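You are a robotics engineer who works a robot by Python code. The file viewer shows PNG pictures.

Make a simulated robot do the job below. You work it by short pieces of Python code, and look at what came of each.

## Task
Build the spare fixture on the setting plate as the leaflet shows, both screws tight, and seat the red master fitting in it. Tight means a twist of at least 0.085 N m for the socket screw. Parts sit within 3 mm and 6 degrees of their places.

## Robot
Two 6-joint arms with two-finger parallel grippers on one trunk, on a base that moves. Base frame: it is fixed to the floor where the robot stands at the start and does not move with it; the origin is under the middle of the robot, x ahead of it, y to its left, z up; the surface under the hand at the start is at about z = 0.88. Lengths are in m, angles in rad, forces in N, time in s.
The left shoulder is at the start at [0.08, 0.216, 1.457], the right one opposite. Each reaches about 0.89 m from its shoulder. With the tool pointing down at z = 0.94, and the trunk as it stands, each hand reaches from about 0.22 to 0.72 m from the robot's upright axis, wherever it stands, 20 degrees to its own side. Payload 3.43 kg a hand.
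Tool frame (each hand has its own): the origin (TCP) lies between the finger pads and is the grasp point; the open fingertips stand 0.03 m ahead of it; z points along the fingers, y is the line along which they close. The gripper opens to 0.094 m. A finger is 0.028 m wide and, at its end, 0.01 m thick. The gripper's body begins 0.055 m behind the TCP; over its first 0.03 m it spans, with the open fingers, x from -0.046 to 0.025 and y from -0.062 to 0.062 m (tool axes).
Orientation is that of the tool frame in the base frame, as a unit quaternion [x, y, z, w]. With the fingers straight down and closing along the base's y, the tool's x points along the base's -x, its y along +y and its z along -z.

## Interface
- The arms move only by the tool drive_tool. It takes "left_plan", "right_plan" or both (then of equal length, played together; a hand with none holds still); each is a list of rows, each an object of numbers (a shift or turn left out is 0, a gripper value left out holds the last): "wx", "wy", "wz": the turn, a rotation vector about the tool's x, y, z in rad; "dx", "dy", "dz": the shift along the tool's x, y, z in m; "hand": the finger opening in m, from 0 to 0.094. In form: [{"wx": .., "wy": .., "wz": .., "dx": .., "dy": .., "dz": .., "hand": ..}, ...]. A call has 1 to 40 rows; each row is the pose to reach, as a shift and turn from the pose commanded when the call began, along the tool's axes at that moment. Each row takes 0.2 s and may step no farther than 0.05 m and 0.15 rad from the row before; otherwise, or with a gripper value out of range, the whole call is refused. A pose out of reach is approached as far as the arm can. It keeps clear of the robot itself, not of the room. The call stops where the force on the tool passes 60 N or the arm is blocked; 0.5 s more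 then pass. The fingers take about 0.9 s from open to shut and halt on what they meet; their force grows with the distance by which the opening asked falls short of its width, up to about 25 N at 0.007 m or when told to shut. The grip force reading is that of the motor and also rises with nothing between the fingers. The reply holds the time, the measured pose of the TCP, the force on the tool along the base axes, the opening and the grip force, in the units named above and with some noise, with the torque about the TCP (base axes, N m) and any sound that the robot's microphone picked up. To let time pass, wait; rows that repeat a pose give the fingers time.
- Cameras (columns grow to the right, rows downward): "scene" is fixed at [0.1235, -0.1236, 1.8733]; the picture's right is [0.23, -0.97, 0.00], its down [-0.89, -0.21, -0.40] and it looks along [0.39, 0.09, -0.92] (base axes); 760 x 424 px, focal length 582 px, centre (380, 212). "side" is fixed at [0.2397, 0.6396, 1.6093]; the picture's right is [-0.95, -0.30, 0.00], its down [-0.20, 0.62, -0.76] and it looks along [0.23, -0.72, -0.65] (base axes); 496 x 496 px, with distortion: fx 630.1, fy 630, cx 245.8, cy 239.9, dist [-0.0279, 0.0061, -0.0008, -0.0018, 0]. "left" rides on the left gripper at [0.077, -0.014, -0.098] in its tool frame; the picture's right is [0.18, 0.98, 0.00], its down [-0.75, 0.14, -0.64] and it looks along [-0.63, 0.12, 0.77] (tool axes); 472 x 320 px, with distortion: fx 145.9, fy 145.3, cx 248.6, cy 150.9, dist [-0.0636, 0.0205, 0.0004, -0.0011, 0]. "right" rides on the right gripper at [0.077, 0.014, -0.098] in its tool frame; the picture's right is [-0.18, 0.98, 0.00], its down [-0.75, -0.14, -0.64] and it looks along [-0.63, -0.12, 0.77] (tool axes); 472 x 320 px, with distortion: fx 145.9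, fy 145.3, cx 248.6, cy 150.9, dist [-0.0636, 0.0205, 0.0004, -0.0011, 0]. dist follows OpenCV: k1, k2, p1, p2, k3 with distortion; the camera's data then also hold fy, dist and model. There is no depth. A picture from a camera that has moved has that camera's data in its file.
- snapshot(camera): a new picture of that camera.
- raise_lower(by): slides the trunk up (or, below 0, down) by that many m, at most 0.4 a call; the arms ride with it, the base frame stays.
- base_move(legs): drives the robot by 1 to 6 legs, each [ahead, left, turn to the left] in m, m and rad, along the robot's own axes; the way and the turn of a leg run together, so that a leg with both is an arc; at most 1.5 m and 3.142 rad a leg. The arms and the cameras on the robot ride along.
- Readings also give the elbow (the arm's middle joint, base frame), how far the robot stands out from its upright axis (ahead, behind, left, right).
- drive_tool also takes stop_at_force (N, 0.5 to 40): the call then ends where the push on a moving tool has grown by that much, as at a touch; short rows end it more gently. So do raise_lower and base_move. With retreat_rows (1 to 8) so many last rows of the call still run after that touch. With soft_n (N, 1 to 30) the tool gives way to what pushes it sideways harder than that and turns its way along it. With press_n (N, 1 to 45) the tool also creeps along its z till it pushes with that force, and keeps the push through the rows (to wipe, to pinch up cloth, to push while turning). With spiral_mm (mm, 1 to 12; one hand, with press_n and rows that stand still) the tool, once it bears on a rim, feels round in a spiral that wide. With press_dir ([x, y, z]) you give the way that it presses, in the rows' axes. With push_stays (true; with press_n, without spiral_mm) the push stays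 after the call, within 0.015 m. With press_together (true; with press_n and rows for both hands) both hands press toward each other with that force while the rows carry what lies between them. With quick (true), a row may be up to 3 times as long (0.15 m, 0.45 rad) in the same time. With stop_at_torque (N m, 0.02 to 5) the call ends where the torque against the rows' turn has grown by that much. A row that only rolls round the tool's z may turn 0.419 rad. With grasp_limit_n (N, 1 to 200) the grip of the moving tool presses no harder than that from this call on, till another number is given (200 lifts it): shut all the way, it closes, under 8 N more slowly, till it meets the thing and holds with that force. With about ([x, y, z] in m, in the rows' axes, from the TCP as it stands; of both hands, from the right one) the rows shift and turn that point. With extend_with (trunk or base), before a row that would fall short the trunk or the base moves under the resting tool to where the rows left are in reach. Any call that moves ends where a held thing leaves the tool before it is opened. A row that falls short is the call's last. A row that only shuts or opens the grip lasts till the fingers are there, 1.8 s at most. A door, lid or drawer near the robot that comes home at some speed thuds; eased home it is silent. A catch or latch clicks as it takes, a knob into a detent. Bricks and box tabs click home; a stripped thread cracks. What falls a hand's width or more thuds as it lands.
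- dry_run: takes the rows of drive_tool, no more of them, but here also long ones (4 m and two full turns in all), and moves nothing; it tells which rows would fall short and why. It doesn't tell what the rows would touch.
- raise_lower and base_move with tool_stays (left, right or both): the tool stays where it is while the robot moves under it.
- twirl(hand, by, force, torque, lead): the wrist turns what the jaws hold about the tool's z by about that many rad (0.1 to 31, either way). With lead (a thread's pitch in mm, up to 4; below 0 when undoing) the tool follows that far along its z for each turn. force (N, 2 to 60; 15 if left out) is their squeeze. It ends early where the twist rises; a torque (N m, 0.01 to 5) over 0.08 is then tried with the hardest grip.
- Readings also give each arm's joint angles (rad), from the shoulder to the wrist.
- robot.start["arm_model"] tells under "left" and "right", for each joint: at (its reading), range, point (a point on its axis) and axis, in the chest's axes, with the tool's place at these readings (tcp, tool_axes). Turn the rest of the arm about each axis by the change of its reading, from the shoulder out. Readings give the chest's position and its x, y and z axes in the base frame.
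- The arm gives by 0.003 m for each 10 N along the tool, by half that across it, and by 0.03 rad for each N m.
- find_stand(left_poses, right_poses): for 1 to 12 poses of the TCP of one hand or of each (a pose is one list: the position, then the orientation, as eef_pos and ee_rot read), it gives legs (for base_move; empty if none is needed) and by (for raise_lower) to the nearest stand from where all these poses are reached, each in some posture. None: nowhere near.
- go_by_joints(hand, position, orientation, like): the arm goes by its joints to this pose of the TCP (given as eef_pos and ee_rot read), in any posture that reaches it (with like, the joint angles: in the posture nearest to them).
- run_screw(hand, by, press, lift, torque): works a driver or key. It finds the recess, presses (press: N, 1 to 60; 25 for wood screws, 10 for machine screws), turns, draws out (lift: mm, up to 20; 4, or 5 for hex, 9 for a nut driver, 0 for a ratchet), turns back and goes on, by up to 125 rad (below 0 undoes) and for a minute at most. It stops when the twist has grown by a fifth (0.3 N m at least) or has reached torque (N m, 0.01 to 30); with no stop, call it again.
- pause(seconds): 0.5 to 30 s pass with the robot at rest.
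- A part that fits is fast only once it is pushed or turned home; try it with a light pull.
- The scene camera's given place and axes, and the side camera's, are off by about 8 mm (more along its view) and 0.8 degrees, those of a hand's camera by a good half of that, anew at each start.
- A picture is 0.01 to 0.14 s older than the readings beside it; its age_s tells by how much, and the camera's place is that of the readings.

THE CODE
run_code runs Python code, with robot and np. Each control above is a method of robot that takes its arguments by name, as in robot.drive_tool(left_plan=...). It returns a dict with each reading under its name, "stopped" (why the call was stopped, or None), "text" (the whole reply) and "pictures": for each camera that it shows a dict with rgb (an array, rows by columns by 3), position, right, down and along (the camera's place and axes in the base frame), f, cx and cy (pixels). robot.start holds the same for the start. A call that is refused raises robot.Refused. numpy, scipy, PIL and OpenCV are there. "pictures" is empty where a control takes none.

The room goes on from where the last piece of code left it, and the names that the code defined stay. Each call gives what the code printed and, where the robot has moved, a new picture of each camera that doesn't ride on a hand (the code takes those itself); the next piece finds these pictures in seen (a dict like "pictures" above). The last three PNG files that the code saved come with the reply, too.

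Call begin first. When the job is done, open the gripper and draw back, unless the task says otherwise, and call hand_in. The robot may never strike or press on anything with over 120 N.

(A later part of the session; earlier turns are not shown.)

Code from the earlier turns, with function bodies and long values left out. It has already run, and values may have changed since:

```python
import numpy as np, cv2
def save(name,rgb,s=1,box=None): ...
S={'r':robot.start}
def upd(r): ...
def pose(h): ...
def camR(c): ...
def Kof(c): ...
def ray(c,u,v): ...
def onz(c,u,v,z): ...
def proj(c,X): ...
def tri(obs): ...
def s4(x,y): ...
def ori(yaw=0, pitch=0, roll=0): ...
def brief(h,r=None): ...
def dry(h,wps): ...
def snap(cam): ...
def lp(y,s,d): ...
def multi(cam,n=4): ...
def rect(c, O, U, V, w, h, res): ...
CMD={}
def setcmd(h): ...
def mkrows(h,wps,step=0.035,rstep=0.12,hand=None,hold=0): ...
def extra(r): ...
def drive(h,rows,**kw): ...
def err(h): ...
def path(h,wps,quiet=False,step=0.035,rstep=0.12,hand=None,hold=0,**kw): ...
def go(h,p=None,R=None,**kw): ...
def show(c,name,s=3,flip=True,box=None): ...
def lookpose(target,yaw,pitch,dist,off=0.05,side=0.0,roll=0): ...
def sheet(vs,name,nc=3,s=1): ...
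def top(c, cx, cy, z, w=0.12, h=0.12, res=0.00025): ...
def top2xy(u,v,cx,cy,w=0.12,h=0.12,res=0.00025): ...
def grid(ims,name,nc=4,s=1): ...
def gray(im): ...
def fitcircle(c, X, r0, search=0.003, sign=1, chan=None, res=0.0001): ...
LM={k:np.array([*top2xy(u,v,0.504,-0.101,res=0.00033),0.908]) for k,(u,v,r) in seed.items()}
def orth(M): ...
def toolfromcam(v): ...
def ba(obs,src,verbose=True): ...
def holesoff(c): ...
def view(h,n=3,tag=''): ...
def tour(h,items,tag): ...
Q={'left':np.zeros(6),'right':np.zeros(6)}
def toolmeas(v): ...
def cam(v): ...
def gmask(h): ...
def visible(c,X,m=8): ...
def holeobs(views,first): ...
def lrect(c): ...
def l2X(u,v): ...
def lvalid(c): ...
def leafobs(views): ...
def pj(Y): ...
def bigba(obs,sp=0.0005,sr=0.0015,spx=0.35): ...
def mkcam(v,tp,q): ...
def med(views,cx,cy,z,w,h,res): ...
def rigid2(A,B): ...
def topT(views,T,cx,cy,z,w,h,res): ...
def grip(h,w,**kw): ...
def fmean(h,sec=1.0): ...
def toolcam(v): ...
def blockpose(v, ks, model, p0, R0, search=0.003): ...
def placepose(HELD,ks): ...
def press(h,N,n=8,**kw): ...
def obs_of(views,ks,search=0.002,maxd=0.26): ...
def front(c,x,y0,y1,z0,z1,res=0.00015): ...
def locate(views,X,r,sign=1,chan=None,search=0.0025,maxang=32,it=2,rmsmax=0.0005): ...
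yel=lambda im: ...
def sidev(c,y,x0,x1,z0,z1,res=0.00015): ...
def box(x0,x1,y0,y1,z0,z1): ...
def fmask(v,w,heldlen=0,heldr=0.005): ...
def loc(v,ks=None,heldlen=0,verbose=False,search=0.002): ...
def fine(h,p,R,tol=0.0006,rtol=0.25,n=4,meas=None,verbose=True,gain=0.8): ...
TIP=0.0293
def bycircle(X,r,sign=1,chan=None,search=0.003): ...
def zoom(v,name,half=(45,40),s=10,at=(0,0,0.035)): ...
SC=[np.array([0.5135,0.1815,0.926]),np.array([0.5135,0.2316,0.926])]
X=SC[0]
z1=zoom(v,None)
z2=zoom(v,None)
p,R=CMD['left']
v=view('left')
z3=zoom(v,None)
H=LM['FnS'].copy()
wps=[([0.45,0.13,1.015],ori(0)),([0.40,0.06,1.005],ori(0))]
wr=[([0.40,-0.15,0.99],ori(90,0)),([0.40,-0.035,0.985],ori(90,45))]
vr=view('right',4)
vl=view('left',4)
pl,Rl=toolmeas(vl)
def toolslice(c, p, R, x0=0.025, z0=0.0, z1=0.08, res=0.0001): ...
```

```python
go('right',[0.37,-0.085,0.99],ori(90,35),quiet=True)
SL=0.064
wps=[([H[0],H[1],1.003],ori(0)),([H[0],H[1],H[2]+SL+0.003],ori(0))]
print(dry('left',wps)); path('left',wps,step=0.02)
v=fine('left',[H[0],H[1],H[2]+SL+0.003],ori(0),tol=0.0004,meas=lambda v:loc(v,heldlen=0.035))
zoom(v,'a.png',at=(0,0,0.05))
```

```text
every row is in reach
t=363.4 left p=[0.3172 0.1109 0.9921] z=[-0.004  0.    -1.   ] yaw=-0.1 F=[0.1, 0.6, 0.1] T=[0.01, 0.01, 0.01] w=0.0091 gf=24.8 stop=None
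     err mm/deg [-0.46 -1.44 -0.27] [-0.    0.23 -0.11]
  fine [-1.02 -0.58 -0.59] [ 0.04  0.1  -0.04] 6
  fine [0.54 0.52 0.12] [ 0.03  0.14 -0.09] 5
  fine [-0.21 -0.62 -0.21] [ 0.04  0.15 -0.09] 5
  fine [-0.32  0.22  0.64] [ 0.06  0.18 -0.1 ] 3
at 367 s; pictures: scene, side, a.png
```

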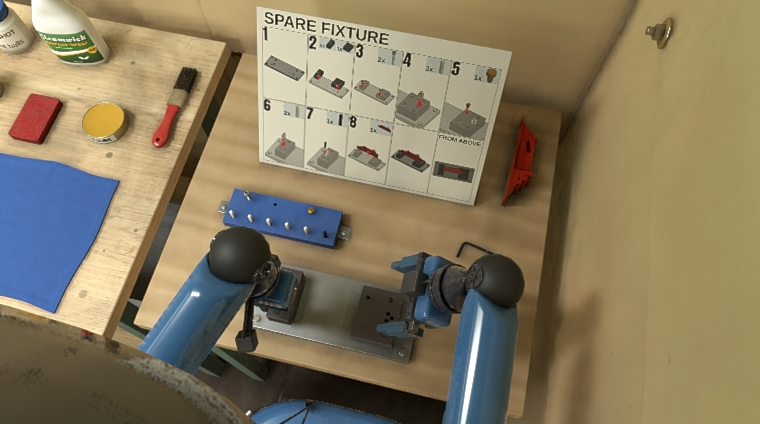

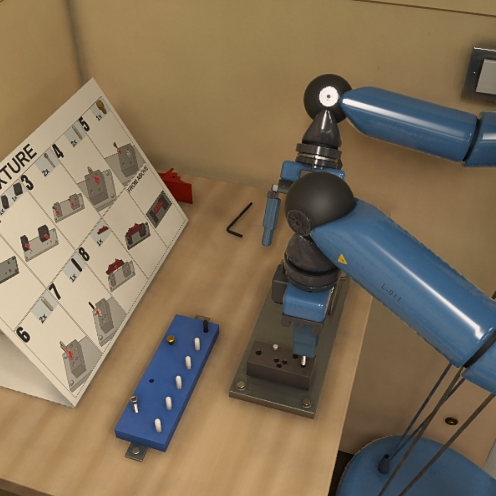

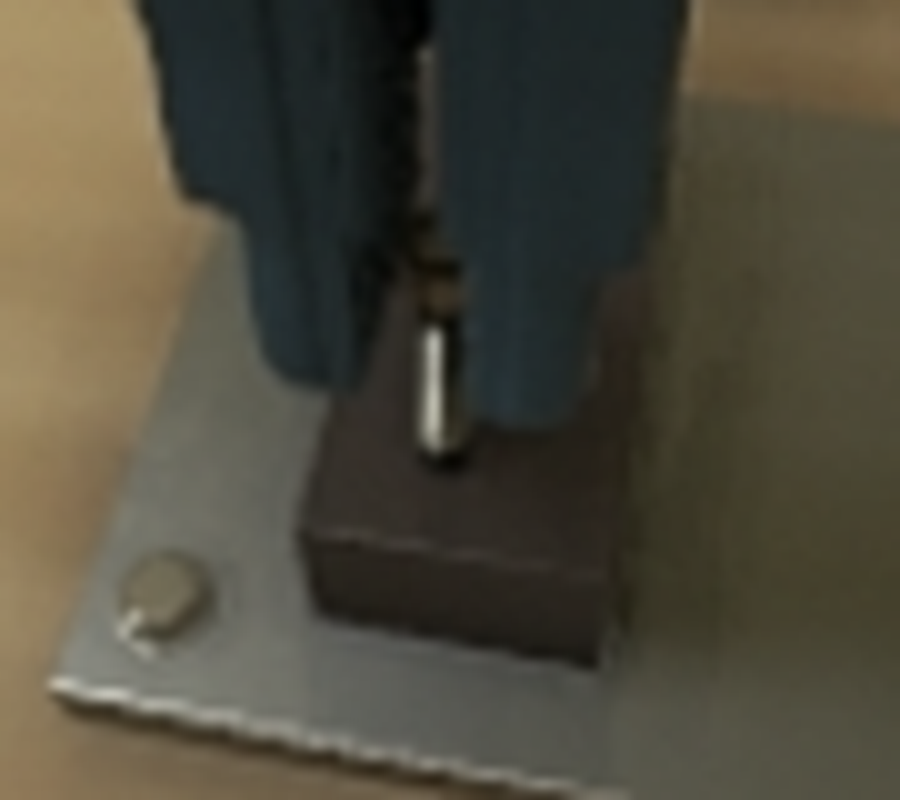

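```python
go('left',[H[0],H[1],H[2]+SL-0.006],ori(0),step=0.001,stop_at_force=3)
print(fmean('left'))
if not S['r']['stopped'] and pose('left')[0][2]<H[2]+SL-0.003:
    go('left',[H[0],H[1],H[2]+SL-0.034],ori(0),step=0.002,stop_at_force=3)
print(fmean('left'))
v=view('left'); print(loc(v,heldlen=0.01,verbose=True)[0]-H-[0,0,SL]); zoom(v,'a.png')
```

```text
t=369.1 left p=[0.3185 0.1123 0.9843] z=[-0.004  0.    -1.   ] yaw=-0.1 F=[-0.5, -0.7, 0.5] T=[-0.04, 0.02, 0.0] w=0.0091 gf=25.5 stop=None
     err mm/deg [ 0.84 -0.04  0.93] [ 0.    0.23 -0.11]
(array([-1. ,  0.5, -0.1]), array([ 0.02,  0.03, -0.02]))
  >> ["stopped in row 15 (left hand): the force on the tool changed by as much as was asked; the commanded pose now lies on the row's line, as far along as the tool got"]
t=373.8 left p=[0.3182 0.1117 0.9568] z=[-0.002  0.    -1.   ] yaw=-0.1 F=[-0.1, 0.7, 1.2] T=[0.01, -0.01, 0.0] w=0.0091 gf=24.8 stop=stopped in row 15 (left hand): the force on the tool changed by as much as was asked; the commanded pose now lies on the row's line, as far along as the tool got
     err mm/deg [0. 0. 0.] [0. 0. 0.]
(array([-0.5,  0.2,  0.3]), array([0.01, 0.01, 0.02]))
  loc ['FwA', 'FwD1', 'FwD2', 'FwP1', 'FwP2', 'FwP3', 'FwS'] rms 0.18 d [-0.05 -0.18 -0.13]
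[ 0.0004 -0.0001 -0.0321]
at 375 s; pictures: scene, side, a.png
```

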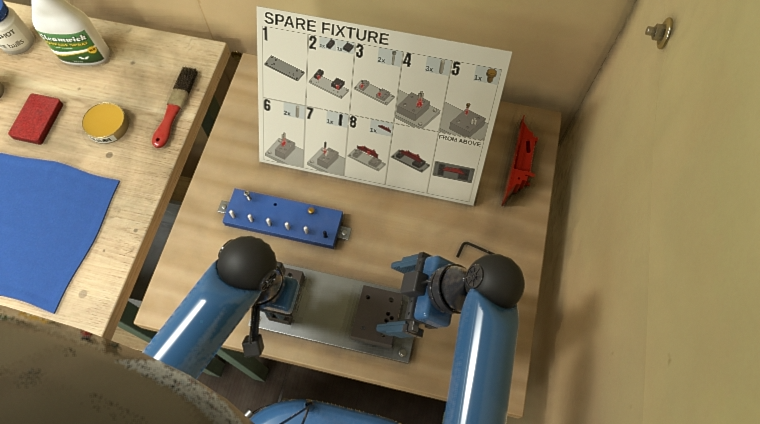

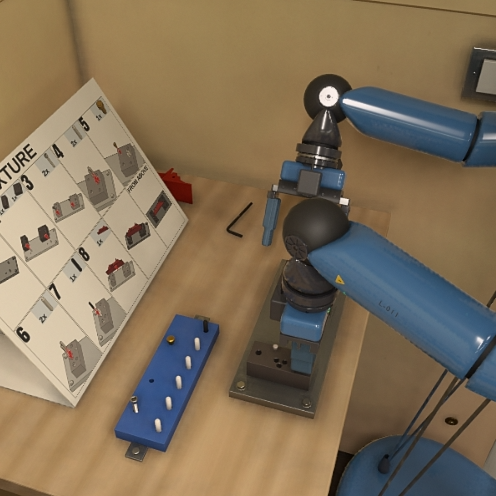

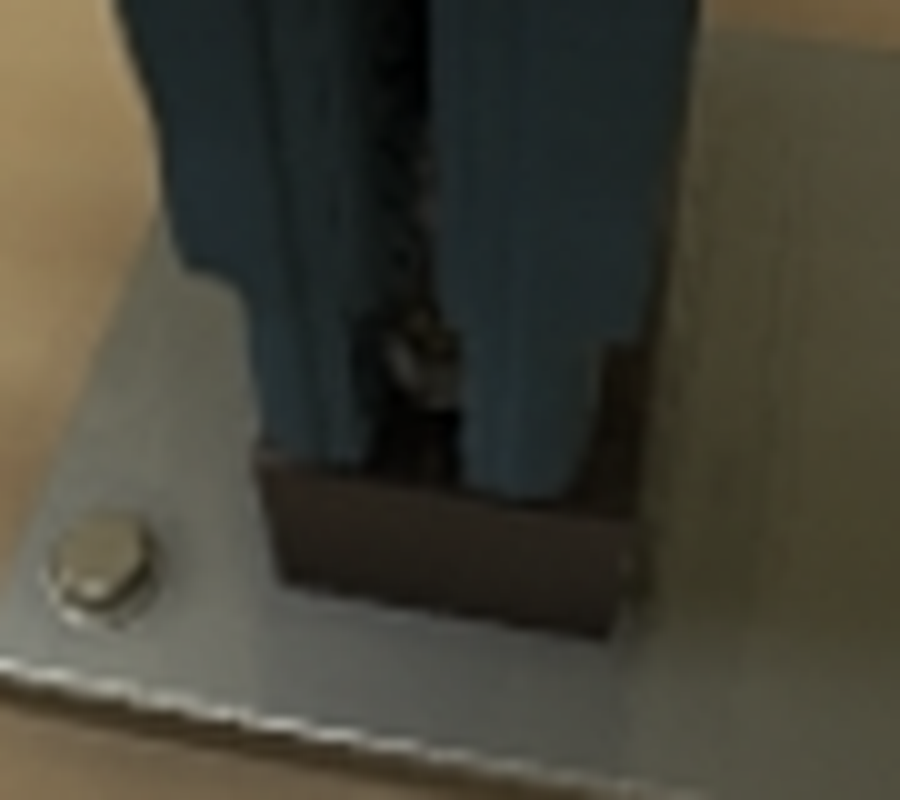

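```python
CMD['left']=loc(v,heldlen=0.01)
grip('left',0.018)
go('left',[H[0],H[1],0.960],ori(0))
v=fine('left',[H[0],H[1],0.960],ori(0),tol=0.0004,n=2,meas=lambda v:loc(v,heldlen=0.01))
def twirl(h,**kw):
    r=upd(robot.twirl(hand=h,**kw)); print(extra(r)); setcmd(h); brief(h); print({k:v for k,v in r.items() if k not in robot.start and k!='text'}); return r
vr0=view('right',4)
r=twirl('left',by=9.0,force=15,lead=1.0)
vr=view('right',4)
def headview(vr,H,res=0.00006): 
    c=cam(vr); d=c['position']-H; d[2]=0; d/=np.linalg.norm(d); U=np.cross([0,0,1.],d)
    return rect(c,H-U*0.02+[0,0,0.025],U,[0,0,-1],0.04,0.035,res)
grid([headview(vr0,H),headview(vr,H)],'a.png',2)
```

```text
t=376.1 left p=[0.3183 0.1117 0.9565] z=[-0.002  0.    -1.   ] yaw=-0.1 F=[-0.5, 0.6, -0.1] T=[0.0, -0.02, -0.02] w=0.0176 gf=0.0 stop=None
t=376.6 left p=[0.318  0.1121 0.9601] z=[-0.004  0.    -1.   ] yaw=-0.1 F=[0.5, 0.3, 0.7] T=[0.01, 0.02, 0.01] w=0.0176 gf=0.0 stop=None
     err mm/deg [ 0.34 -0.24  0.1 ] [ 0.    0.23 -0.11]
  fine [ 0.69 -0.32 -0.39] [ 0.02  0.12 -0.09] 6
  fine [ 0.29  0.35 -0.26] [ 0.04  0.12 -0.09] 6
['fingers rolled: 9.006', 'strokes: 4']
t=406.0 left p=[0.317  0.1114 0.9576] z=[ 0.0039  0.0008 -1.    ] yaw=-156.0 F=[-0.5, 0.7, -1.1] T=[-0.02, -0.02, -0.01] w=0.0167 gf=0.0 stop=None
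{'left_mean force': [-0.1, 0.17, 0.08], 'right_mean force': [-0.02, -0.03, -0.25], 'fingers rolled': 9.006, 'strokes': 4}
at 407 s; pictures: scene, side, a.png
```

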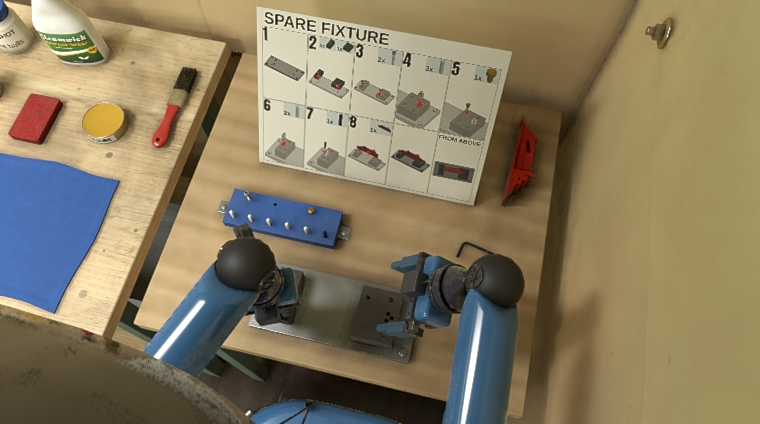

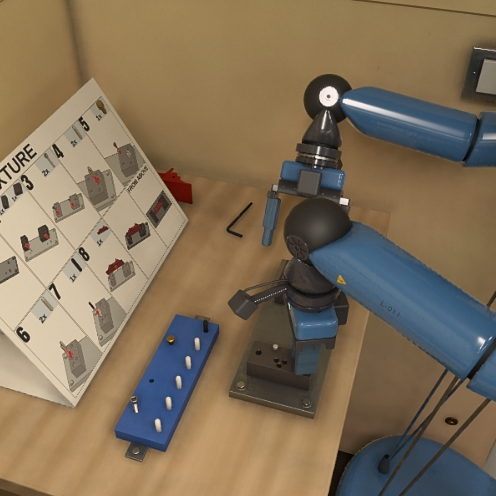

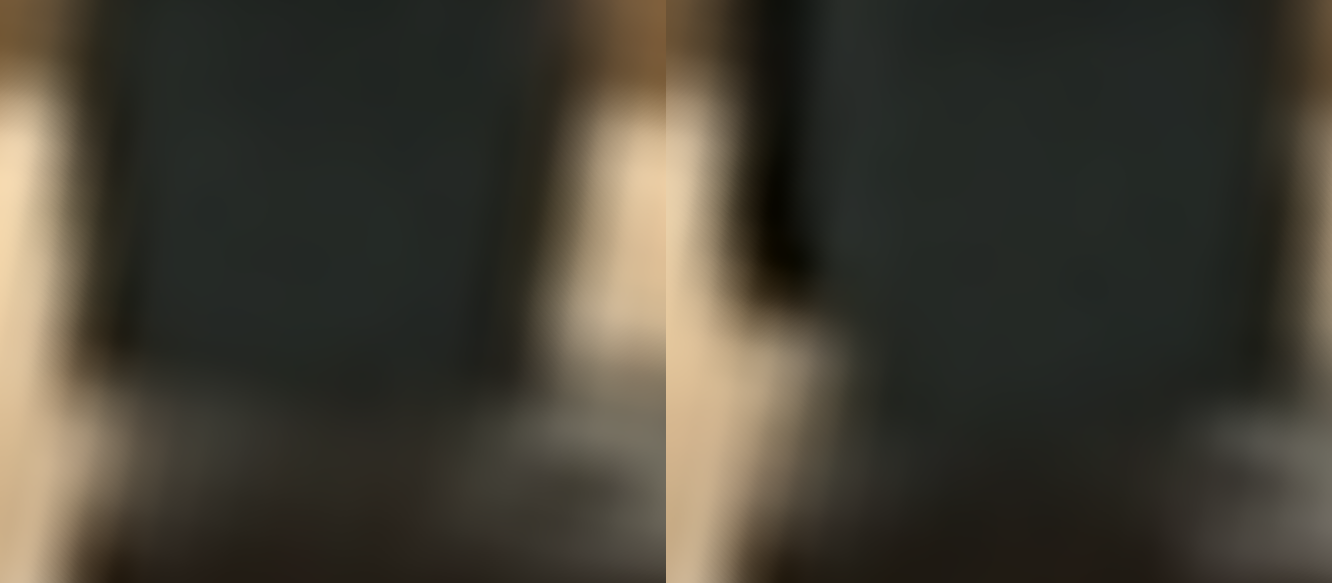

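```python
def yawof(h):
    x=pose(h)[1].apply([-1,0,0]); return np.degrees(np.arctan2(x[1],x[0]))
grip('left',0.0); print(fmean('left'))
p,R=CMD['left']
go('left',p+[0,0,0.003],R,step=0.0005,stop_at_force=4); print(fmean('left'))
grip('left',0.02)
v=view('left'); print(loc(v,heldlen=0.01,verbose=True)[0]-H); zoom(v,'a.png')
```

```text
t=407.3 left p=[0.3179 0.1112 0.9603] z=[ 0.0039  0.0008 -1.    ] yaw=-156.0 F=[0.1, 1.0, 0.3] T=[0.02, 0.0, 0.0] w=0.0085 gf=25.0 stop=None
(array([-0.6,  0. ,  0. ]), array([ 0.04,  0.  , -0.03]))
  >> ["stopped in row 6 (left hand): the force on the tool changed by as much as was asked; the commanded pose now lies on the row's line, as far along as the tool got"]
t=410.0 left p=[0.3179 0.1112 0.9603] z=[ 0.0024 -0.0015 -1.    ] yaw=-156.0 F=[-1.7, -0.4, 0.5] T=[0.01, -0.01, -0.03] w=0.0084 gf=25.1 stop=stopped in row 6 (left hand): the force on the tool changed by as much as was asked; the commanded pose now lies on the row's line, as far along as the tool got
     err mm/deg [0. 0. 0.] [0. 0. 0.]
(array([0.4, 0.3, 0.9]), array([-0.03,  0.04, -0.02]))
t=411.7 left p=[0.318  0.1113 0.96  ] z=[ 0.0024 -0.0015 -1.    ] yaw=-156.0 F=[-0.5, 0.6, -0.2] T=[-0.01, -0.02, 0.01] w=0.0206 gf=0.0 stop=None
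  loc ['FnD2', 'FnP1', 'FnP2', 'FnP3', 'FwA', 'FwD1', 'FwP1', 'FwP2', 'FwS'] rms 0.15 d [-0.26  0.35 -0.54]
[ 0.0001 -0.0003  0.0334]
at 412 s; pictures: scene, side, a.png
```

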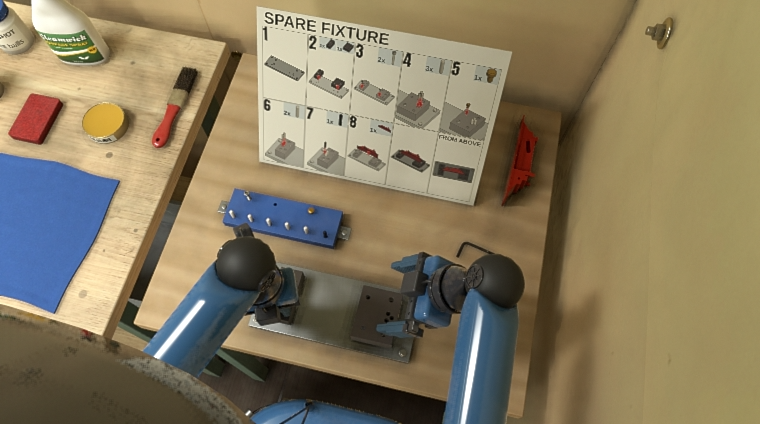

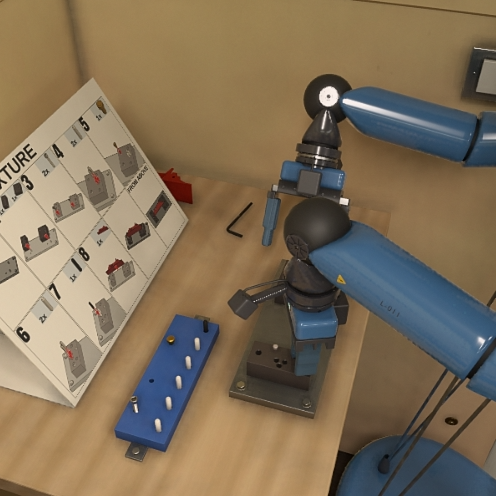

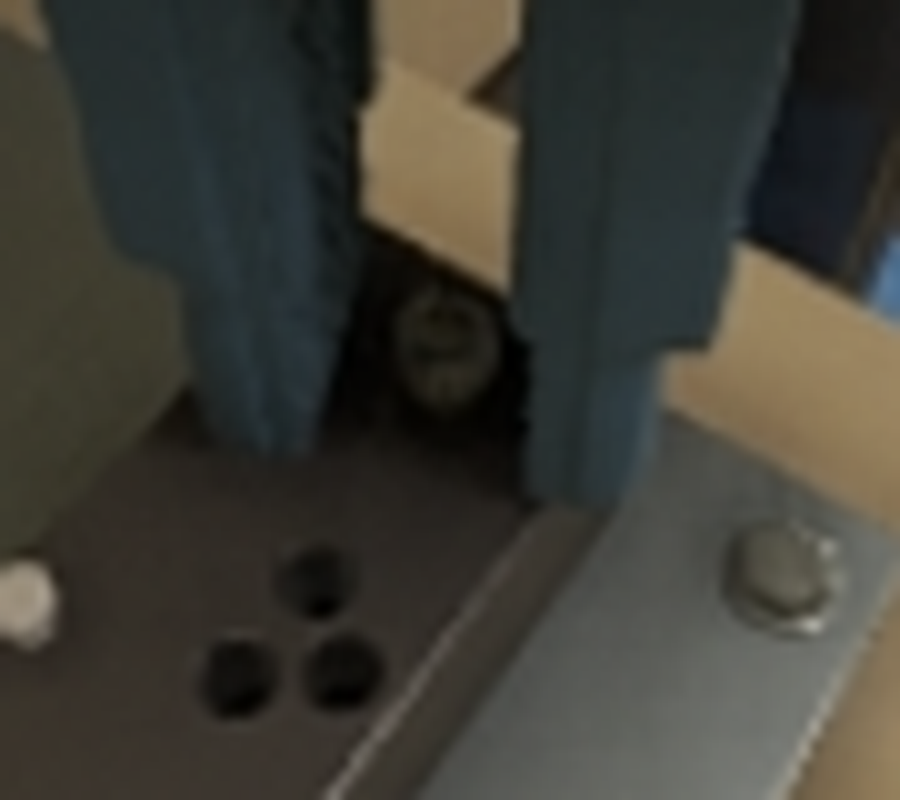

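```python
r=twirl('left',by=20.0,force=15,lead=1.0)
v=view('left'); print(loc(v,heldlen=0.01,verbose=True)[0]-H); zoom(v,'a.png')
```

```text
['fingers rolled: 19.199', 'strokes: 7']
t=476.2 left p=[0.3166 0.1122 0.9548] z=[ 0.0001 -0.004  -1.    ] yaw=-177.1 F=[0.1, -0.3, 0.7] T=[-0.01, 0.0, -0.01] w=0.0152 gf=0.0 stop=None
{'left_mean force': [-0.41, 0.03, 0.44], 'right_mean force': [-0.07, 0.07, -0.07], 'fingers rolled': 19.199, 'strokes': 7}
  loc ['FnD2', 'FnP1', 'FnP2', 'FnP3', 'FwA', 'FwD1', 'FwP1', 'FwP3', 'FwS'] rms 0.13 d [-0.53 -0.4   0.1 ]
[-0.0006 -0.0003  0.0293]
at 477 s; pictures: scene, side, a.png
```

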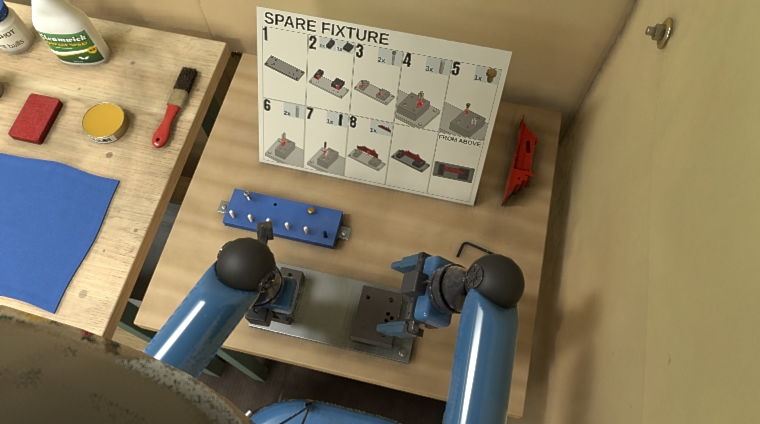

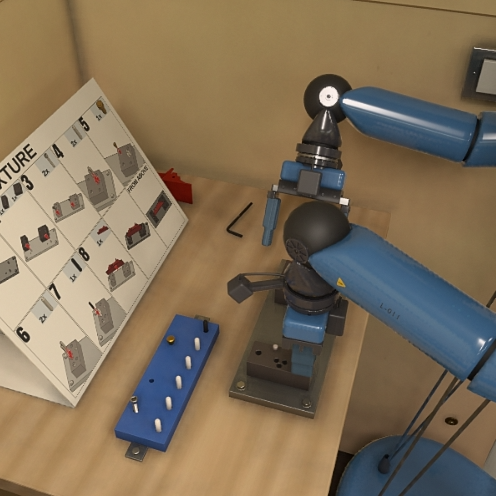

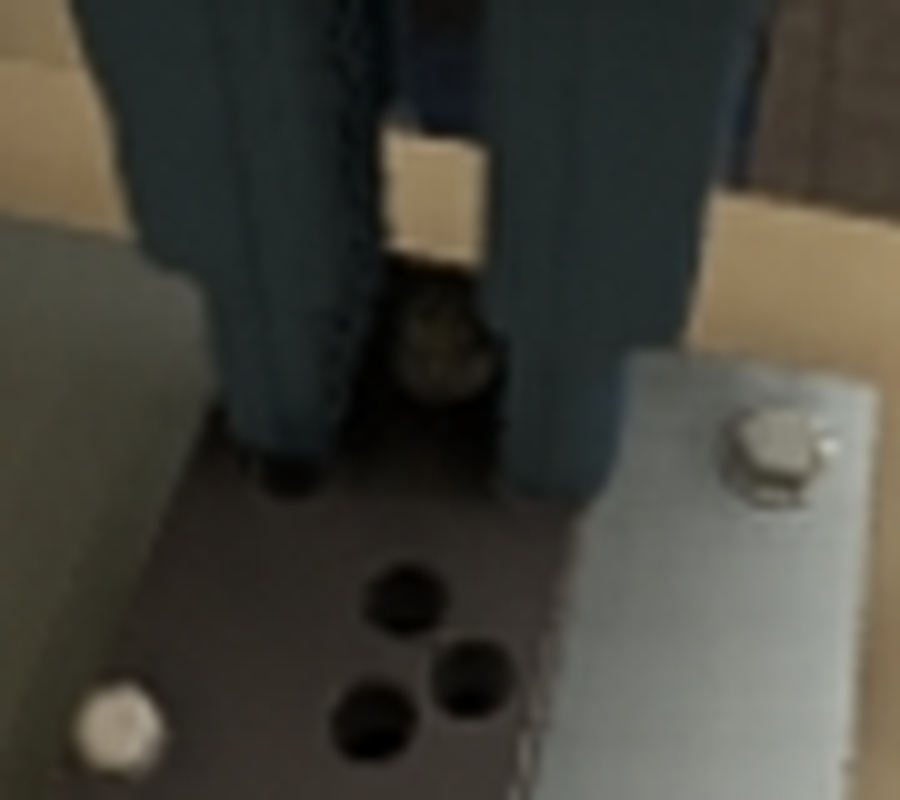

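```python
print(r['text'])
p,R=CMD['left']
go('left',p+[0,0,0.025],R,hand=0.03,step=0.01,quiet=True)
path('left',[(None,ori(-90)),(None,ori(0))],rstep=0.14)
p,R=lookpose(H+[0,0,0.004],0,55,0.06,0.05); print(p,dry('left',[(p,R)]))
vr=view('right',4); grid([headview(vr,H)],'a.png',1)
```

```text
t: 476.2
left_eef_pos: [0.3166, 0.1122, 0.9548]
left_ee_rot: [1.0, 0.025, 0.0, 0.002]
left_contact_force: [0.1, -0.3, 0.7]
left_mean force: [-0.41, 0.03, 0.44]
left_wrist_torque: [-0.01, 0.0, -0.01]
left_grip_width: 0.0152
left_grip_force: 0.0
left_joint angles: [-0.408, -0.269, 0.0, 2.004, 0.005, -1.733, -2.683]
left_elbow: [0.0244, 0.2384, 1.1464]
right_eef_pos: [0.3705, -0.0866, 0.987]
right_ee_rot: [0.676, -0.671, -0.213, -0.217]
right_contact_force: [0.1, -0.8, 0.6]
right_mean force: [-0.07, 0.07, -0.07]
right_wrist_torque: [0.01, 0.03, -0.03]
right_grip_width: 0.0938
right_grip_force: 0.0
right_joint angles: [-0.035, -0.183, 0.0, 1.909, 0.621, -1.674, -1.459]
right_elbow: [0.0532, -0.2151, 1.1403]
trunk travel left (down, up): [-0.835, 0.005]
robot x, y, heading: [0.0006, 0.0005, -0.003]
stands out: [0.433, 0.332, 0.307, 0.305]
chest position: [0.0003, -0.0007, 1.5046]
chest axes: [[1.0, 0.0, -0.0001], [0.0, 1.0, 0.0001], [0.0001, -0.0001, 1.0]]
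fingers rolled: 19.199
strokes: 7
t=482.6 left p=[0.3174 0.1114 0.9805] z=[-0.004 -0.    -1.   ] yaw=0.5 F=[-0.4, -0.4, -0.5] T=[-0.02, 0.04, -0.02] w=0.0296 gf=0.1 stop=None
     err mm/deg [ 0.8 -0.8  0.7] [-0.    0.23  0.46]
[0.2972 0.1123 1.0047] every row is in reach
at 483 s; pictures: scene, side, a.png
```

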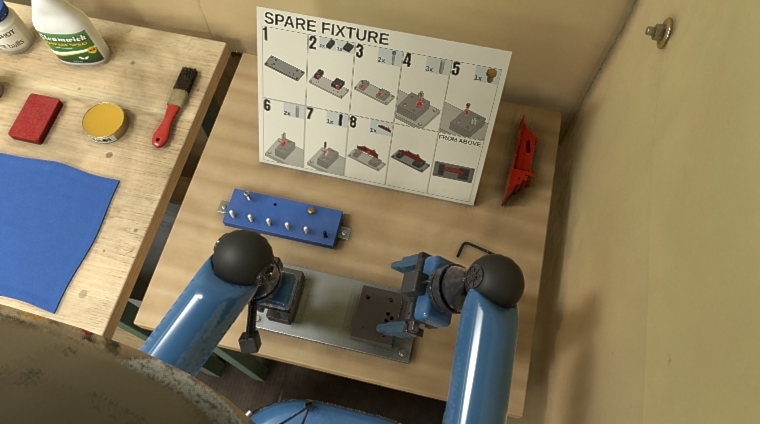

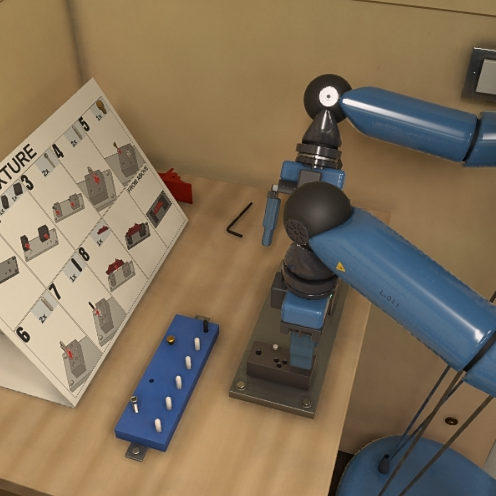

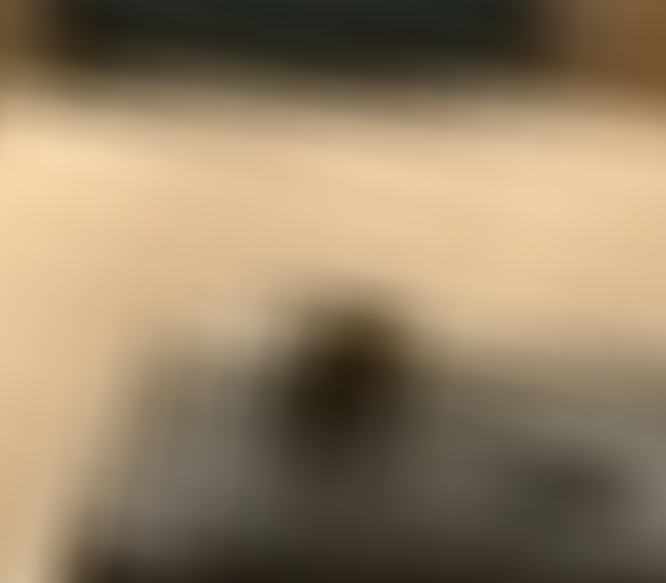

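```python
def tq(h,n=8):
    T=[];F=[]
    for i in range(n):
        r=upd(robot.pause(seconds=0.5)); T.append(r[h+'_wrist_torque']); F.append(r[h+'_mean force'])
    return np.mean(F,0),np.mean(T,0)
ZH=0.9252+TIP+0.0012
go('left',[H[0],H[1],0.975],ori(60),hand=0.02,quiet=True)
go('left',[H[0],H[1],ZH+0.001],ori(60),step=0.005,stop_at_force=4)
v=fine('left',[H[0],H[1],ZH],ori(60),tol=0.0004,n=3,meas=lambda v:loc(v,heldlen=0.01))
print('zero',tq('left'))
T0=tq('left',10)[1]
grip('left',0.0,grasp_limit_n=200); print(tq('left',4))
for i in range(8):
    drive('left',[{'wz':0.1},{'wz':0.2}]); F,T=tq('left',4); print(round(yawof('left'),1),F,T-T0,S['r']['left_grip_width'],S['r']['left_grip_force'])
    if abs(T[2]-T0[2])>0.15: break
```

```text
t=486.3 left p=[0.3187 0.1118 0.9565] z=[-0.0017 -0.001  -1.    ] yaw=60.0 F=[-0.2, -1.0, -0.2] T=[0.01, 0.04, 0.01] w=0.0195 gf=0.1 stop=None
     err mm/deg [ 1.04 -0.54 -0.2 ] [-0.06  0.1   0.  ]
  fine [ 0.67 -0.32  1.17] [-0.03 -0.02  0.06] 1
  fine [ 0.07 -0.87  0.44] [-0.06 -0.05  0.05] 1
  fine [ 1.01  0.19 -0.76] [ 0.   -0.08 -0.05] 1
  fine [-0.86 -0.34 -0.48] [-0.07 -0.01 -0.06] 1
zero (array([ 0.0263,  0.0312, -0.1487]), array([0.0063, 0.0075, 0.0013]))
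t=499.9 left p=[0.3174 0.1105 0.9571] z=[ 0.001  -0.0017 -1.    ] yaw=59.8 F=[2.4, -0.6, -0.5] T=[0.01, -0.06, 0.0] w=0.0086 gf=25.1 stop=None
(array([ 2.05  , -1.255 ,  0.2925]), array([-0.025 , -0.0475, -0.005 ]))
48.7 [ 1.0425 -2.8325  0.825 ] [-0.088  -0.023   0.0025] 0.0085 24.9
37.2 [ 2.635 -2.165  0.485] [-0.053  -0.0705 -0.005 ] 0.0085 25.8
25.9 [ 0.86 -2.93  0.67] [-0.0455 -0.023  -0.01  ] 0.0085 25.5
14.0 [ 2.73   -2.1275  0.595 ] [-0.0405 -0.0705 -0.015 ] 0.0085 25.0
3.0 [ 0.6125 -2.935   0.175 ] [-0.083  -0.013  -0.0175] 0.0085 25.0
-8.8 [ 0.415  -3.3875 -0.15  ] [-0.038 -0.038 -0.015] 0.0085 25.2
-19.9 [ 2.22  -2.065  0.165] [-0.0305 -0.068  -0.0025] 0.0085 25.0
-31.6 [ 2.04 -1.97  0.31] [-0.043  -0.053  -0.0075] 0.0085 25.4
at 524 s; pictures: scene, side
```

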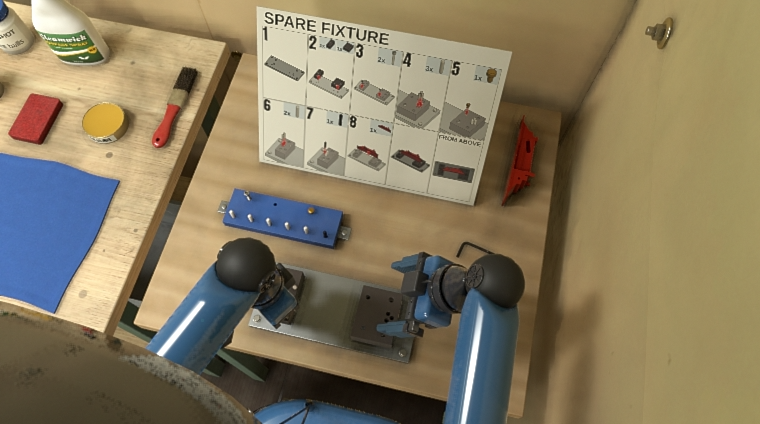

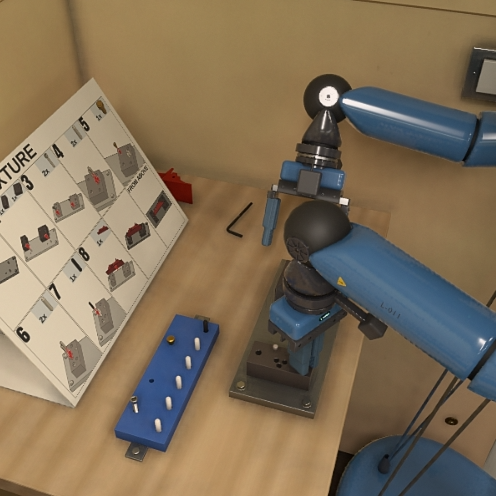

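```python
def stroke(h,H,y0=120,y1=-150,z=None,torque=0.06,step=0.2):
    z=z or ZH
    grip(h,0.017)
    y=yawof(h); n=int(abs(y0-y)//80)+1
    path(h,[([H[0],H[1],z+0.001],ori(y+(y0-y)*(i+1)/n)) for i in range(n)],rstep=0.145,quiet=True) if abs(y0-y)>1 else None
    v=fine(h,[H[0],H[1],z],ori(y0),tol=0.0006,rtol=0.4,n=2,meas=lambda v:loc(v,heldlen=0.01),verbose=False)
    grip(h,0.0)
    ang=np.radians(y0-y1); n=int(np.ceil(ang/step))
    r=drive(h,[{'wz':float(ang*(i+1)/n)} for i in range(n)],stop_at_torque=torque); brief(h); print(tq(h,4)); return r
r=drive('left',[{'wz':0.15*(i+1)} for i in range(14)],stop_at_torque=0.06); brief('left'); print(tq('left',4))
if not r['stopped']: r=stroke('left',H)
```

```text
>> ['stopped in row 11 (left hand): the torque grew by the amount asked; the commanded pose is now the measured one']
t=527.8 left p=[0.3175 0.1107 0.9567] z=[ 0.0027 -0.0007 -1.    ] yaw=-118.7 F=[-0.9, -0.6, 0.9] T=[0.0, -0.01, -0.01] w=0.0085 gf=25.0 stop=stopped in row 11 (left hand): the torque grew by the amount asked; the commanded pose is now the measured one
(array([0.0675, 0.1675, 0.8525]), array([-0.0025, -0.005 ,  0.01  ]))
at 530 s; pictures: scene, side
```

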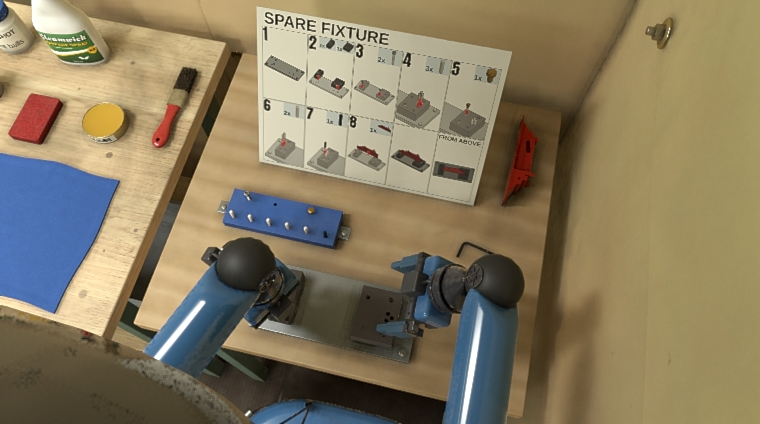

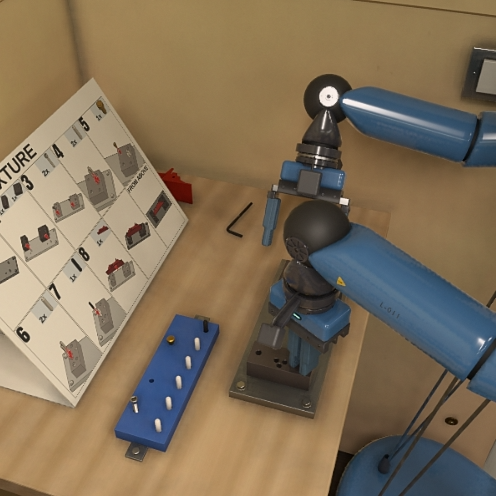

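```python
for i in range(10):
    r=drive('left',[{'wz':0.06}]); t0=r['left_wrist_torque'][2]; F,T=tq('left',5); print(round(yawof('left'),1),t0,F,T-T0,S['r']['left_grip_width'])
    if abs(T[2]-T0[2])>0.17: break
```

```text
-122.3 0.05 [ 1.858  0.3   -3.002] [ 0.018 -0.07   0.012] 0.0085
-125.7 0.05 [ 2.106 -1.81  -0.028] [-0.03  -0.048 -0.004] 0.0085
-129.2 0.0 [-0.4   -0.364 -0.188] [-0.01   0.004 -0.002] 0.0085
-132.6 0.03 [-0.474 -0.358  0.016] [-0.012 -0.008 -0.004] 0.0086
-136.2 0.1 [ 2.338  0.436 -0.048] [ 0.022 -0.056  0.004] 0.0086
-139.4 0.05 [ 2.666 -1.816 -0.026] [-0.026 -0.054  0.004] 0.0086
-142.9 0.07 [ 2.462 -1.956  0.134] [-0.034 -0.066  0.01 ] 0.0086
-146.3 0.03 [ 2.524 -1.72  -0.02 ] [-0.032 -0.066  0.006] 0.0086
-149.6 0.08 [ 2.754 -1.33   0.018] [-0.056 -0.094  0.028] 0.0086
-153.4 0.02 [ 2.508 -1.826  0.046] [-0.042 -0.082  0.038] 0.0087
at 561 s; pictures: scene, side
```

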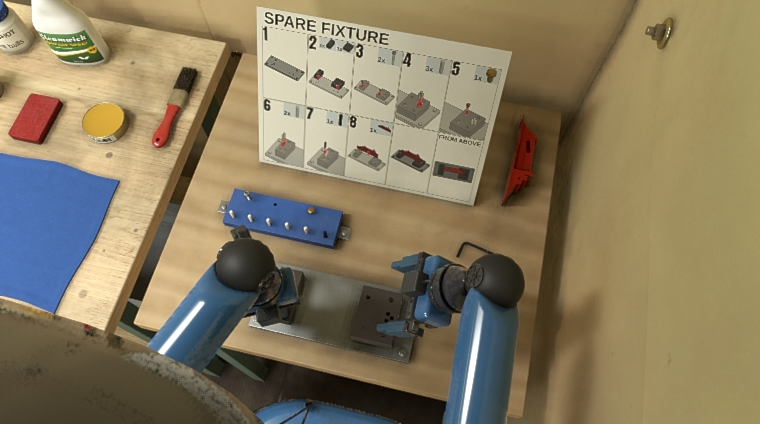

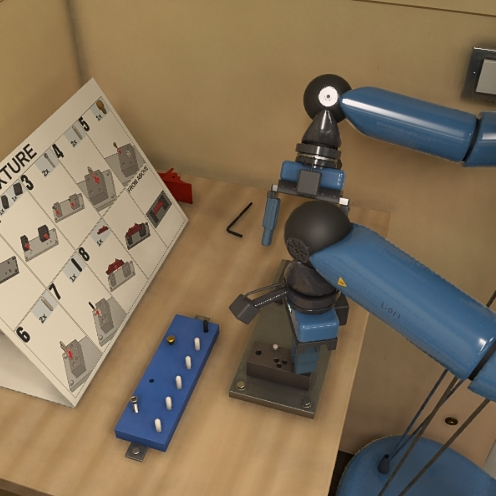

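```python
def regrip(h,H,y0=90,z=None):
    z=z or ZH
    grip(h,0.017)
    y=yawof(h); n=int(abs(y0-y)//80)+1
    path(h,[([H[0],H[1],z+0.001],ori(y+(y0-y)*(i+1)/n)) for i in range(n)],rstep=0.145,quiet=True)
    v=fine(h,[H[0],H[1],z],ori(y0),tol=0.0005,rtol=0.4,n=3,meas=lambda v:loc(v,heldlen=0.01))
    grip(h,0.0)
regrip('left',H,0)
for i in range(12):
    r=drive('left',[{'wz':0.1}]); t0=r['left_wrist_torque'][2]; ts=[]
    for j in range(4): ts.append(upd(robot.pause(seconds=0.5))['left_wrist_torque'][2])
    print(round(yawof('left'),1),t0,ts,S['r']['left_mean force'],S['r']['left_grip_width'])
    if np.mean(ts)>0.16: break
```

```text
t=562.2 left p=[0.3171 0.1134 0.9582] z=[ 0.0048 -0.003  -1.    ] yaw=-153.4 F=[-0.4, 0.1, 0.8] T=[0.01, -0.03, 0.02] w=0.0167 gf=0.1 stop=None
  fine [-0.64  1.71  1.41] [-0.23 -0.25 -0.13] 7
  fine [-0.16 -0.2  -0.85] [-0.25 -0.25 -0.11] 8
t=569.3 left p=[0.3183 0.1119 0.9552] z=[ 0.004 -0.004 -1.   ] yaw=-0.1 F=[-0.2, -0.3, 1.0] T=[0.01, 0.02, -0.04] w=0.0091 gf=25.0 stop=None
-6.0 0.03 [0.0, -0.01, 0.02, 0.02] [0.44, -0.17, 0.41] 0.0087
-11.6 -0.02 [0.0, 0.0, -0.01, 0.02] [-0.39, -0.36, 0.79] 0.0087
-17.1 0.04 [0.0, 0.03, 0.01, -0.06] [-0.02, -0.31, 0.94] 0.0086
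-23.1 0.08 [-0.03, -0.01, 0.01, 0.0] [-0.31, -0.61, 0.79] 0.0086
-28.7 0.04 [0.0, 0.01, 0.01, -0.02] [-0.7, -0.53, 0.15] 0.0087
-34.7 0.08 [0.04, 0.03, 0.02, 0.04] [-0.45, -0.42, -0.6] 0.0088
-40.2 0.06 [0.02, 0.04, 0.05, -0.02] [-0.75, -2.9, 0.07] 0.0087
-46.2 0.04 [0.02, 0.0, 0.01, 0.02] [0.19, -2.69, 0.42] 0.0088
-51.7 0.05 [0.03, 0.03, 0.02, 0.04] [-0.51, -2.59, 0.1] 0.0088
-57.2 0.06 [0.04, 0.01, -0.01, 0.02] [-0.67, 0.43, 0.43] 0.0087
-63.3 0.04 [-0.02, 0.03, -0.03, -0.01] [-0.14, 0.0, 0.83] 0.0087
-68.8 0.02 [-0.01, 0.01, -0.03, 0.01] [-0.21, -0.04, 0.99] 0.0087
at 601 s; pictures: scene, side
```

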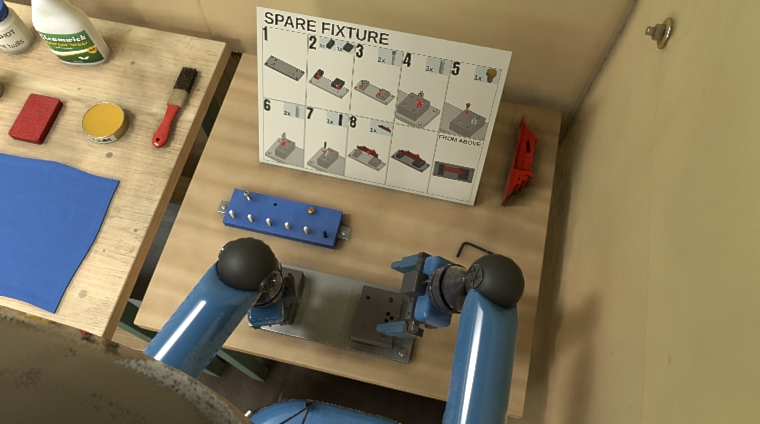

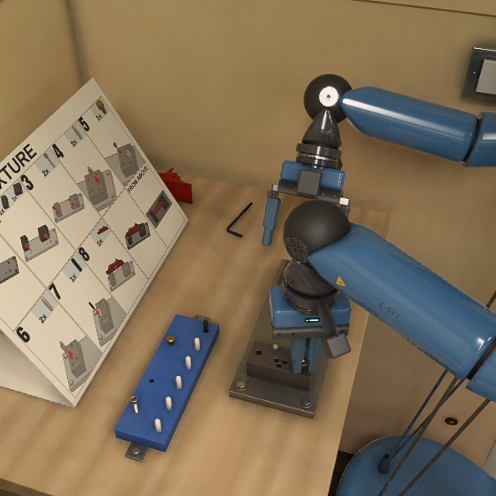

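```python
regrip('left',H,0,z=ZH+0.0005)
r=twirl('left',by=5.0,force=25,torque=0.15,lead=0.3)
```

```text
t=601.5 left p=[0.3177 0.1118 0.9547] z=[ 0.  0. -1.] yaw=-68.8 F=[-0.2, -0.2, -0.6] T=[-0.06, 0.0, -0.02] w=0.0166 gf=0.0 stop=None
  fine [ 1.03 -0.19  0.47] [ 0.08  0.02 -0.18] 8
  fine [ 0.02 -0.2   0.44] [ 0.08 -0.   -0.2 ] 7
t=605.9 left p=[0.3179 0.1109 0.9576] z=[ 0.  0. -1.] yaw=-0.2 F=[-0.2, -3.6, 0.8] T=[0.02, 0.04, 0.02] w=0.0089 gf=25.0 stop=None
['fingers rolled: 2.88', 'strokes: 6', 'stopped: the twist at the wrist rose to the torque asked for']
t=645.8 left p=[0.3177 0.1122 0.9571] z=[-0.0006  0.0019 -1.    ] yaw=37.2 F=[0.4, -0.1, 1.1] T=[0.01, -0.01, -0.02] w=0.0163 gf=0.1 stop=the twist at the wrist rose to the torque asked for
{'left_mean force': [-0.06, 0.07, 0.29], 'right_mean force': [0.0, 0.14, 0.09], 'fingers rolled': 2.88, 'strokes': 6}
at 646 s; pictures: scene, side
```

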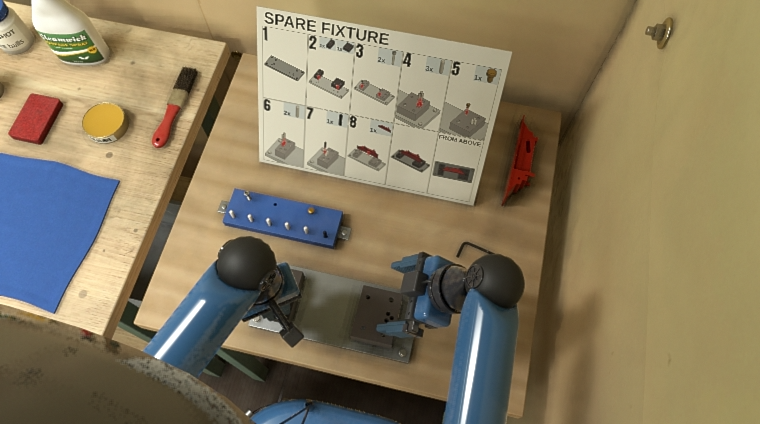

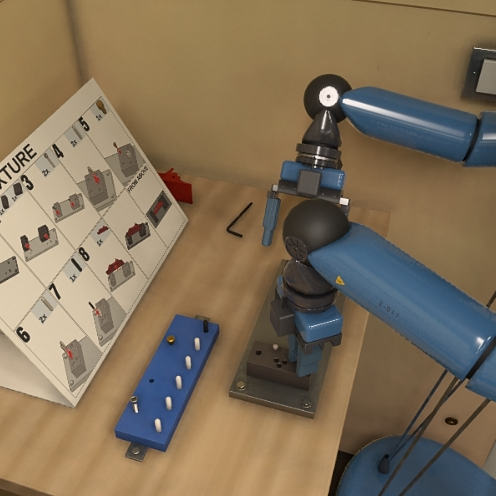

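```python
regrip('left',H,40,z=ZH)
def test(h,thr,step=0.1,n=8):
    y=yawof(h); r=upd(robot.drive_tool(**{h+'_plan':[{'wz':step*(i+1)} for i in range(n)]},stop_at_torque=thr)); setcmd(h)
    print(thr,step,'turned',round(y-yawof(h),1),'stop' if r['stopped'] else 'no stop',r[h+'_wrist_torque'],r[h+'_contact_force'],r[h+'_grip_width']); upd(robot.pause(seconds=1.0)); return r
for thr in (0.1,0.12,0.12,0.14): test('left',thr,0.1,6)
```

```text
t=646.2 left p=[0.3177 0.1122 0.9571] z=[-0.0006  0.0019 -1.    ] yaw=37.2 F=[-0.1, -0.2, 0.3] T=[0.01, -0.02, 0.05] w=0.0163 gf=0.0 stop=None
  fine [0.35 0.25 0.79] [ 0.05  0.02 -0.1 ] 1
t=648.1 left p=[0.3178 0.1124 0.9574] z=[-0.0026  0.0012 -1.    ] yaw=40.0 F=[-1.2, 0.0, -0.5] T=[0.02, 0.02, 0.07] w=0.008 gf=25.4 stop=None
0.1 0.1 turned 34.6 no stop [0.0, -0.06, -0.02] [3.1, 0.8, 1.2] 0.0082
0.12 0.1 turned 20.2 stop [0.05, -0.03, 0.03] [-1.3, -0.7, 0.9] 0.0077
0.12 0.1 turned 2.3 stop [0.0, -0.05, -0.01] [1.1, 0.0, 0.4] 0.0077
0.14 0.1 turned 34.2 no stop [0.02, -0.08, -0.01] [-1.6, -1.1, 0.4] 0.0089
at 658 s; pictures: scene, side
```

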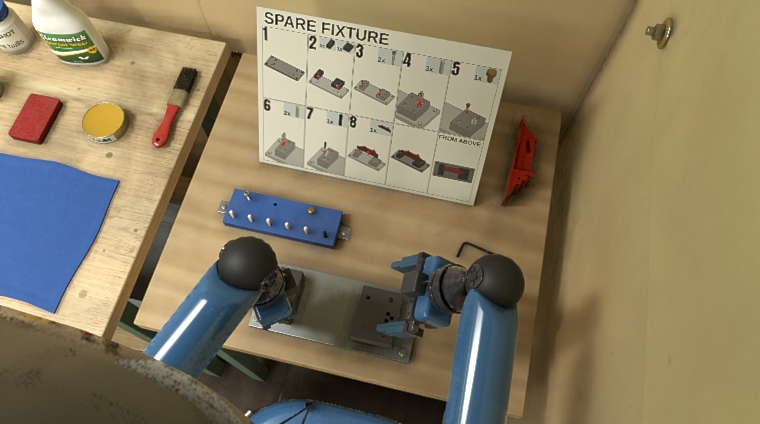

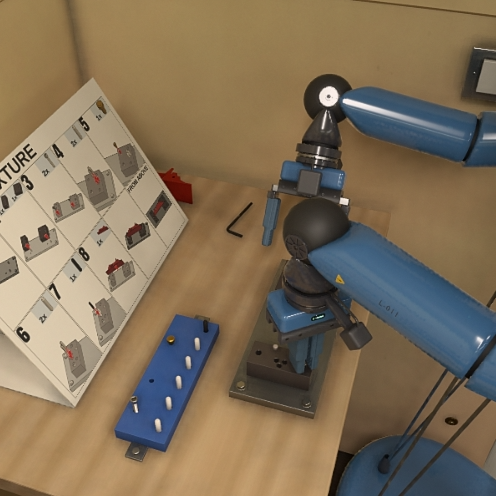

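```python
grip('left',0.026)
p,R=CMD['left']; go('left',p+[0,0,0.03],None,quiet=True)
X=SC[1]
path('left',[([0.38,0.15,0.99],ori(0)),([X[0],X[1],0.99],ori(0)),([X[0],X[1],0.963],ori(0))],quiet=True)
v=fine('left',[X[0],X[1],0.961],ori(0),n=2)
go('left',[X[0],X[1],0.926-0.0075+TIP],ori(0),step=0.004,stop_at_force=4)
v=view('left'); print((toolmeas(v)[0]-[X[0],X[1],0.926+TIP])*1000); z1=zoom(v,None)
grip('left',0.0); print(fmean('left'))
p,R=CMD['left']; go('left',p+[0,0,0.03],R,step=0.004,stop_at_force=8)
p,R=CMD['left']; go('left',p+[0,0,0.025],R)
v=view('left'); z3=zoom(v,None)
path('left',[([0.45,0.13,1.015],ori(0)),([0.40,0.05,1.005],ori(0))])
go('right',[0.40,-0.045,0.985],ori(90,45),quiet=True)
vr=view('right',4); vl=view('left',4); pl,Rl=toolmeas(vl)
grid([z1,z3],'a.png',2,6); save('b.png',toolslice(cam(vr),pl,Rl))
```

```text
t=658.9 left p=[0.3198 0.1105 0.9565] z=[ 0.  0. -1.] yaw=-51.3 F=[0.8, 0.0, -0.1] T=[0.01, 0.03, 0.0] w=0.0259 gf=0.0 stop=None
  fine [-0.81  1.31  1.28] [-0.17 -0.   -0.37] 
  fine [ 0.36 -1.65  0.7 ] [0.2  0.07 0.19] 
  fine [0.35 0.9  0.48] [-0.22 -0.1   0.15] 
t=666.8 left p=[0.5126 0.2307 0.9486] z=[-0.004  0.004 -1.   ] yaw=0.1 F=[-0.1, 0.3, -0.1] T=[0.01, -0.03, -0.02] w=0.0259 gf=0.0 stop=None
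     err mm/deg [-0.9 -0.9  0.8] [0.23 0.23 0.11]
[-0.7212 -0.1957 -7.4997]
t=668.1 left p=[0.5127 0.2311 0.9483] z=[-0.002  0.004 -1.   ] yaw=0.1 F=[0.0, -0.6, -1.1] T=[-0.01, 0.01, -0.02] w=0.0091 gf=24.7 stop=None
(array([-0.1,  0.2,  0.4]), array([-0.02, -0.05,  0.  ]))
t=671.1 left p=[0.5131 0.2315 0.9777] z=[-0.002  0.004 -1.   ] yaw=0.1 F=[-0.4, 0.3, -0.4] T=[-0.04, -0.01, 0.01] w=0.0091 gf=24.8 stop=None
     err mm/deg [-0.4 -0.1 -0.1] [0.23 0.11 0.11]
t=671.7 left p=[0.5117 0.23   1.0043] z=[-0.002  0.004 -1.   ] yaw=0.1 F=[1.3, -0.5, 0.6] T=[0.04, 0.0, 0.01] w=0.0091 gf=24.6 stop=None
     err mm/deg [-1.8 -1.6  1.5] [0.23 0.11 0.11]
t=674.1 left p=[0.3997 0.0486 1.0055] z=[-0.002  0.004 -1.   ] yaw=0.2 F=[0.8, 0.5, 0.8] T=[0.01, -0.01, -0.02] w=0.0091 gf=24.9 stop=None
     err mm/deg [-0.3 -1.4  0.5] [0.23 0.11 0.23]
at 676 s; pictures: scene, side, a.png, b.png
```

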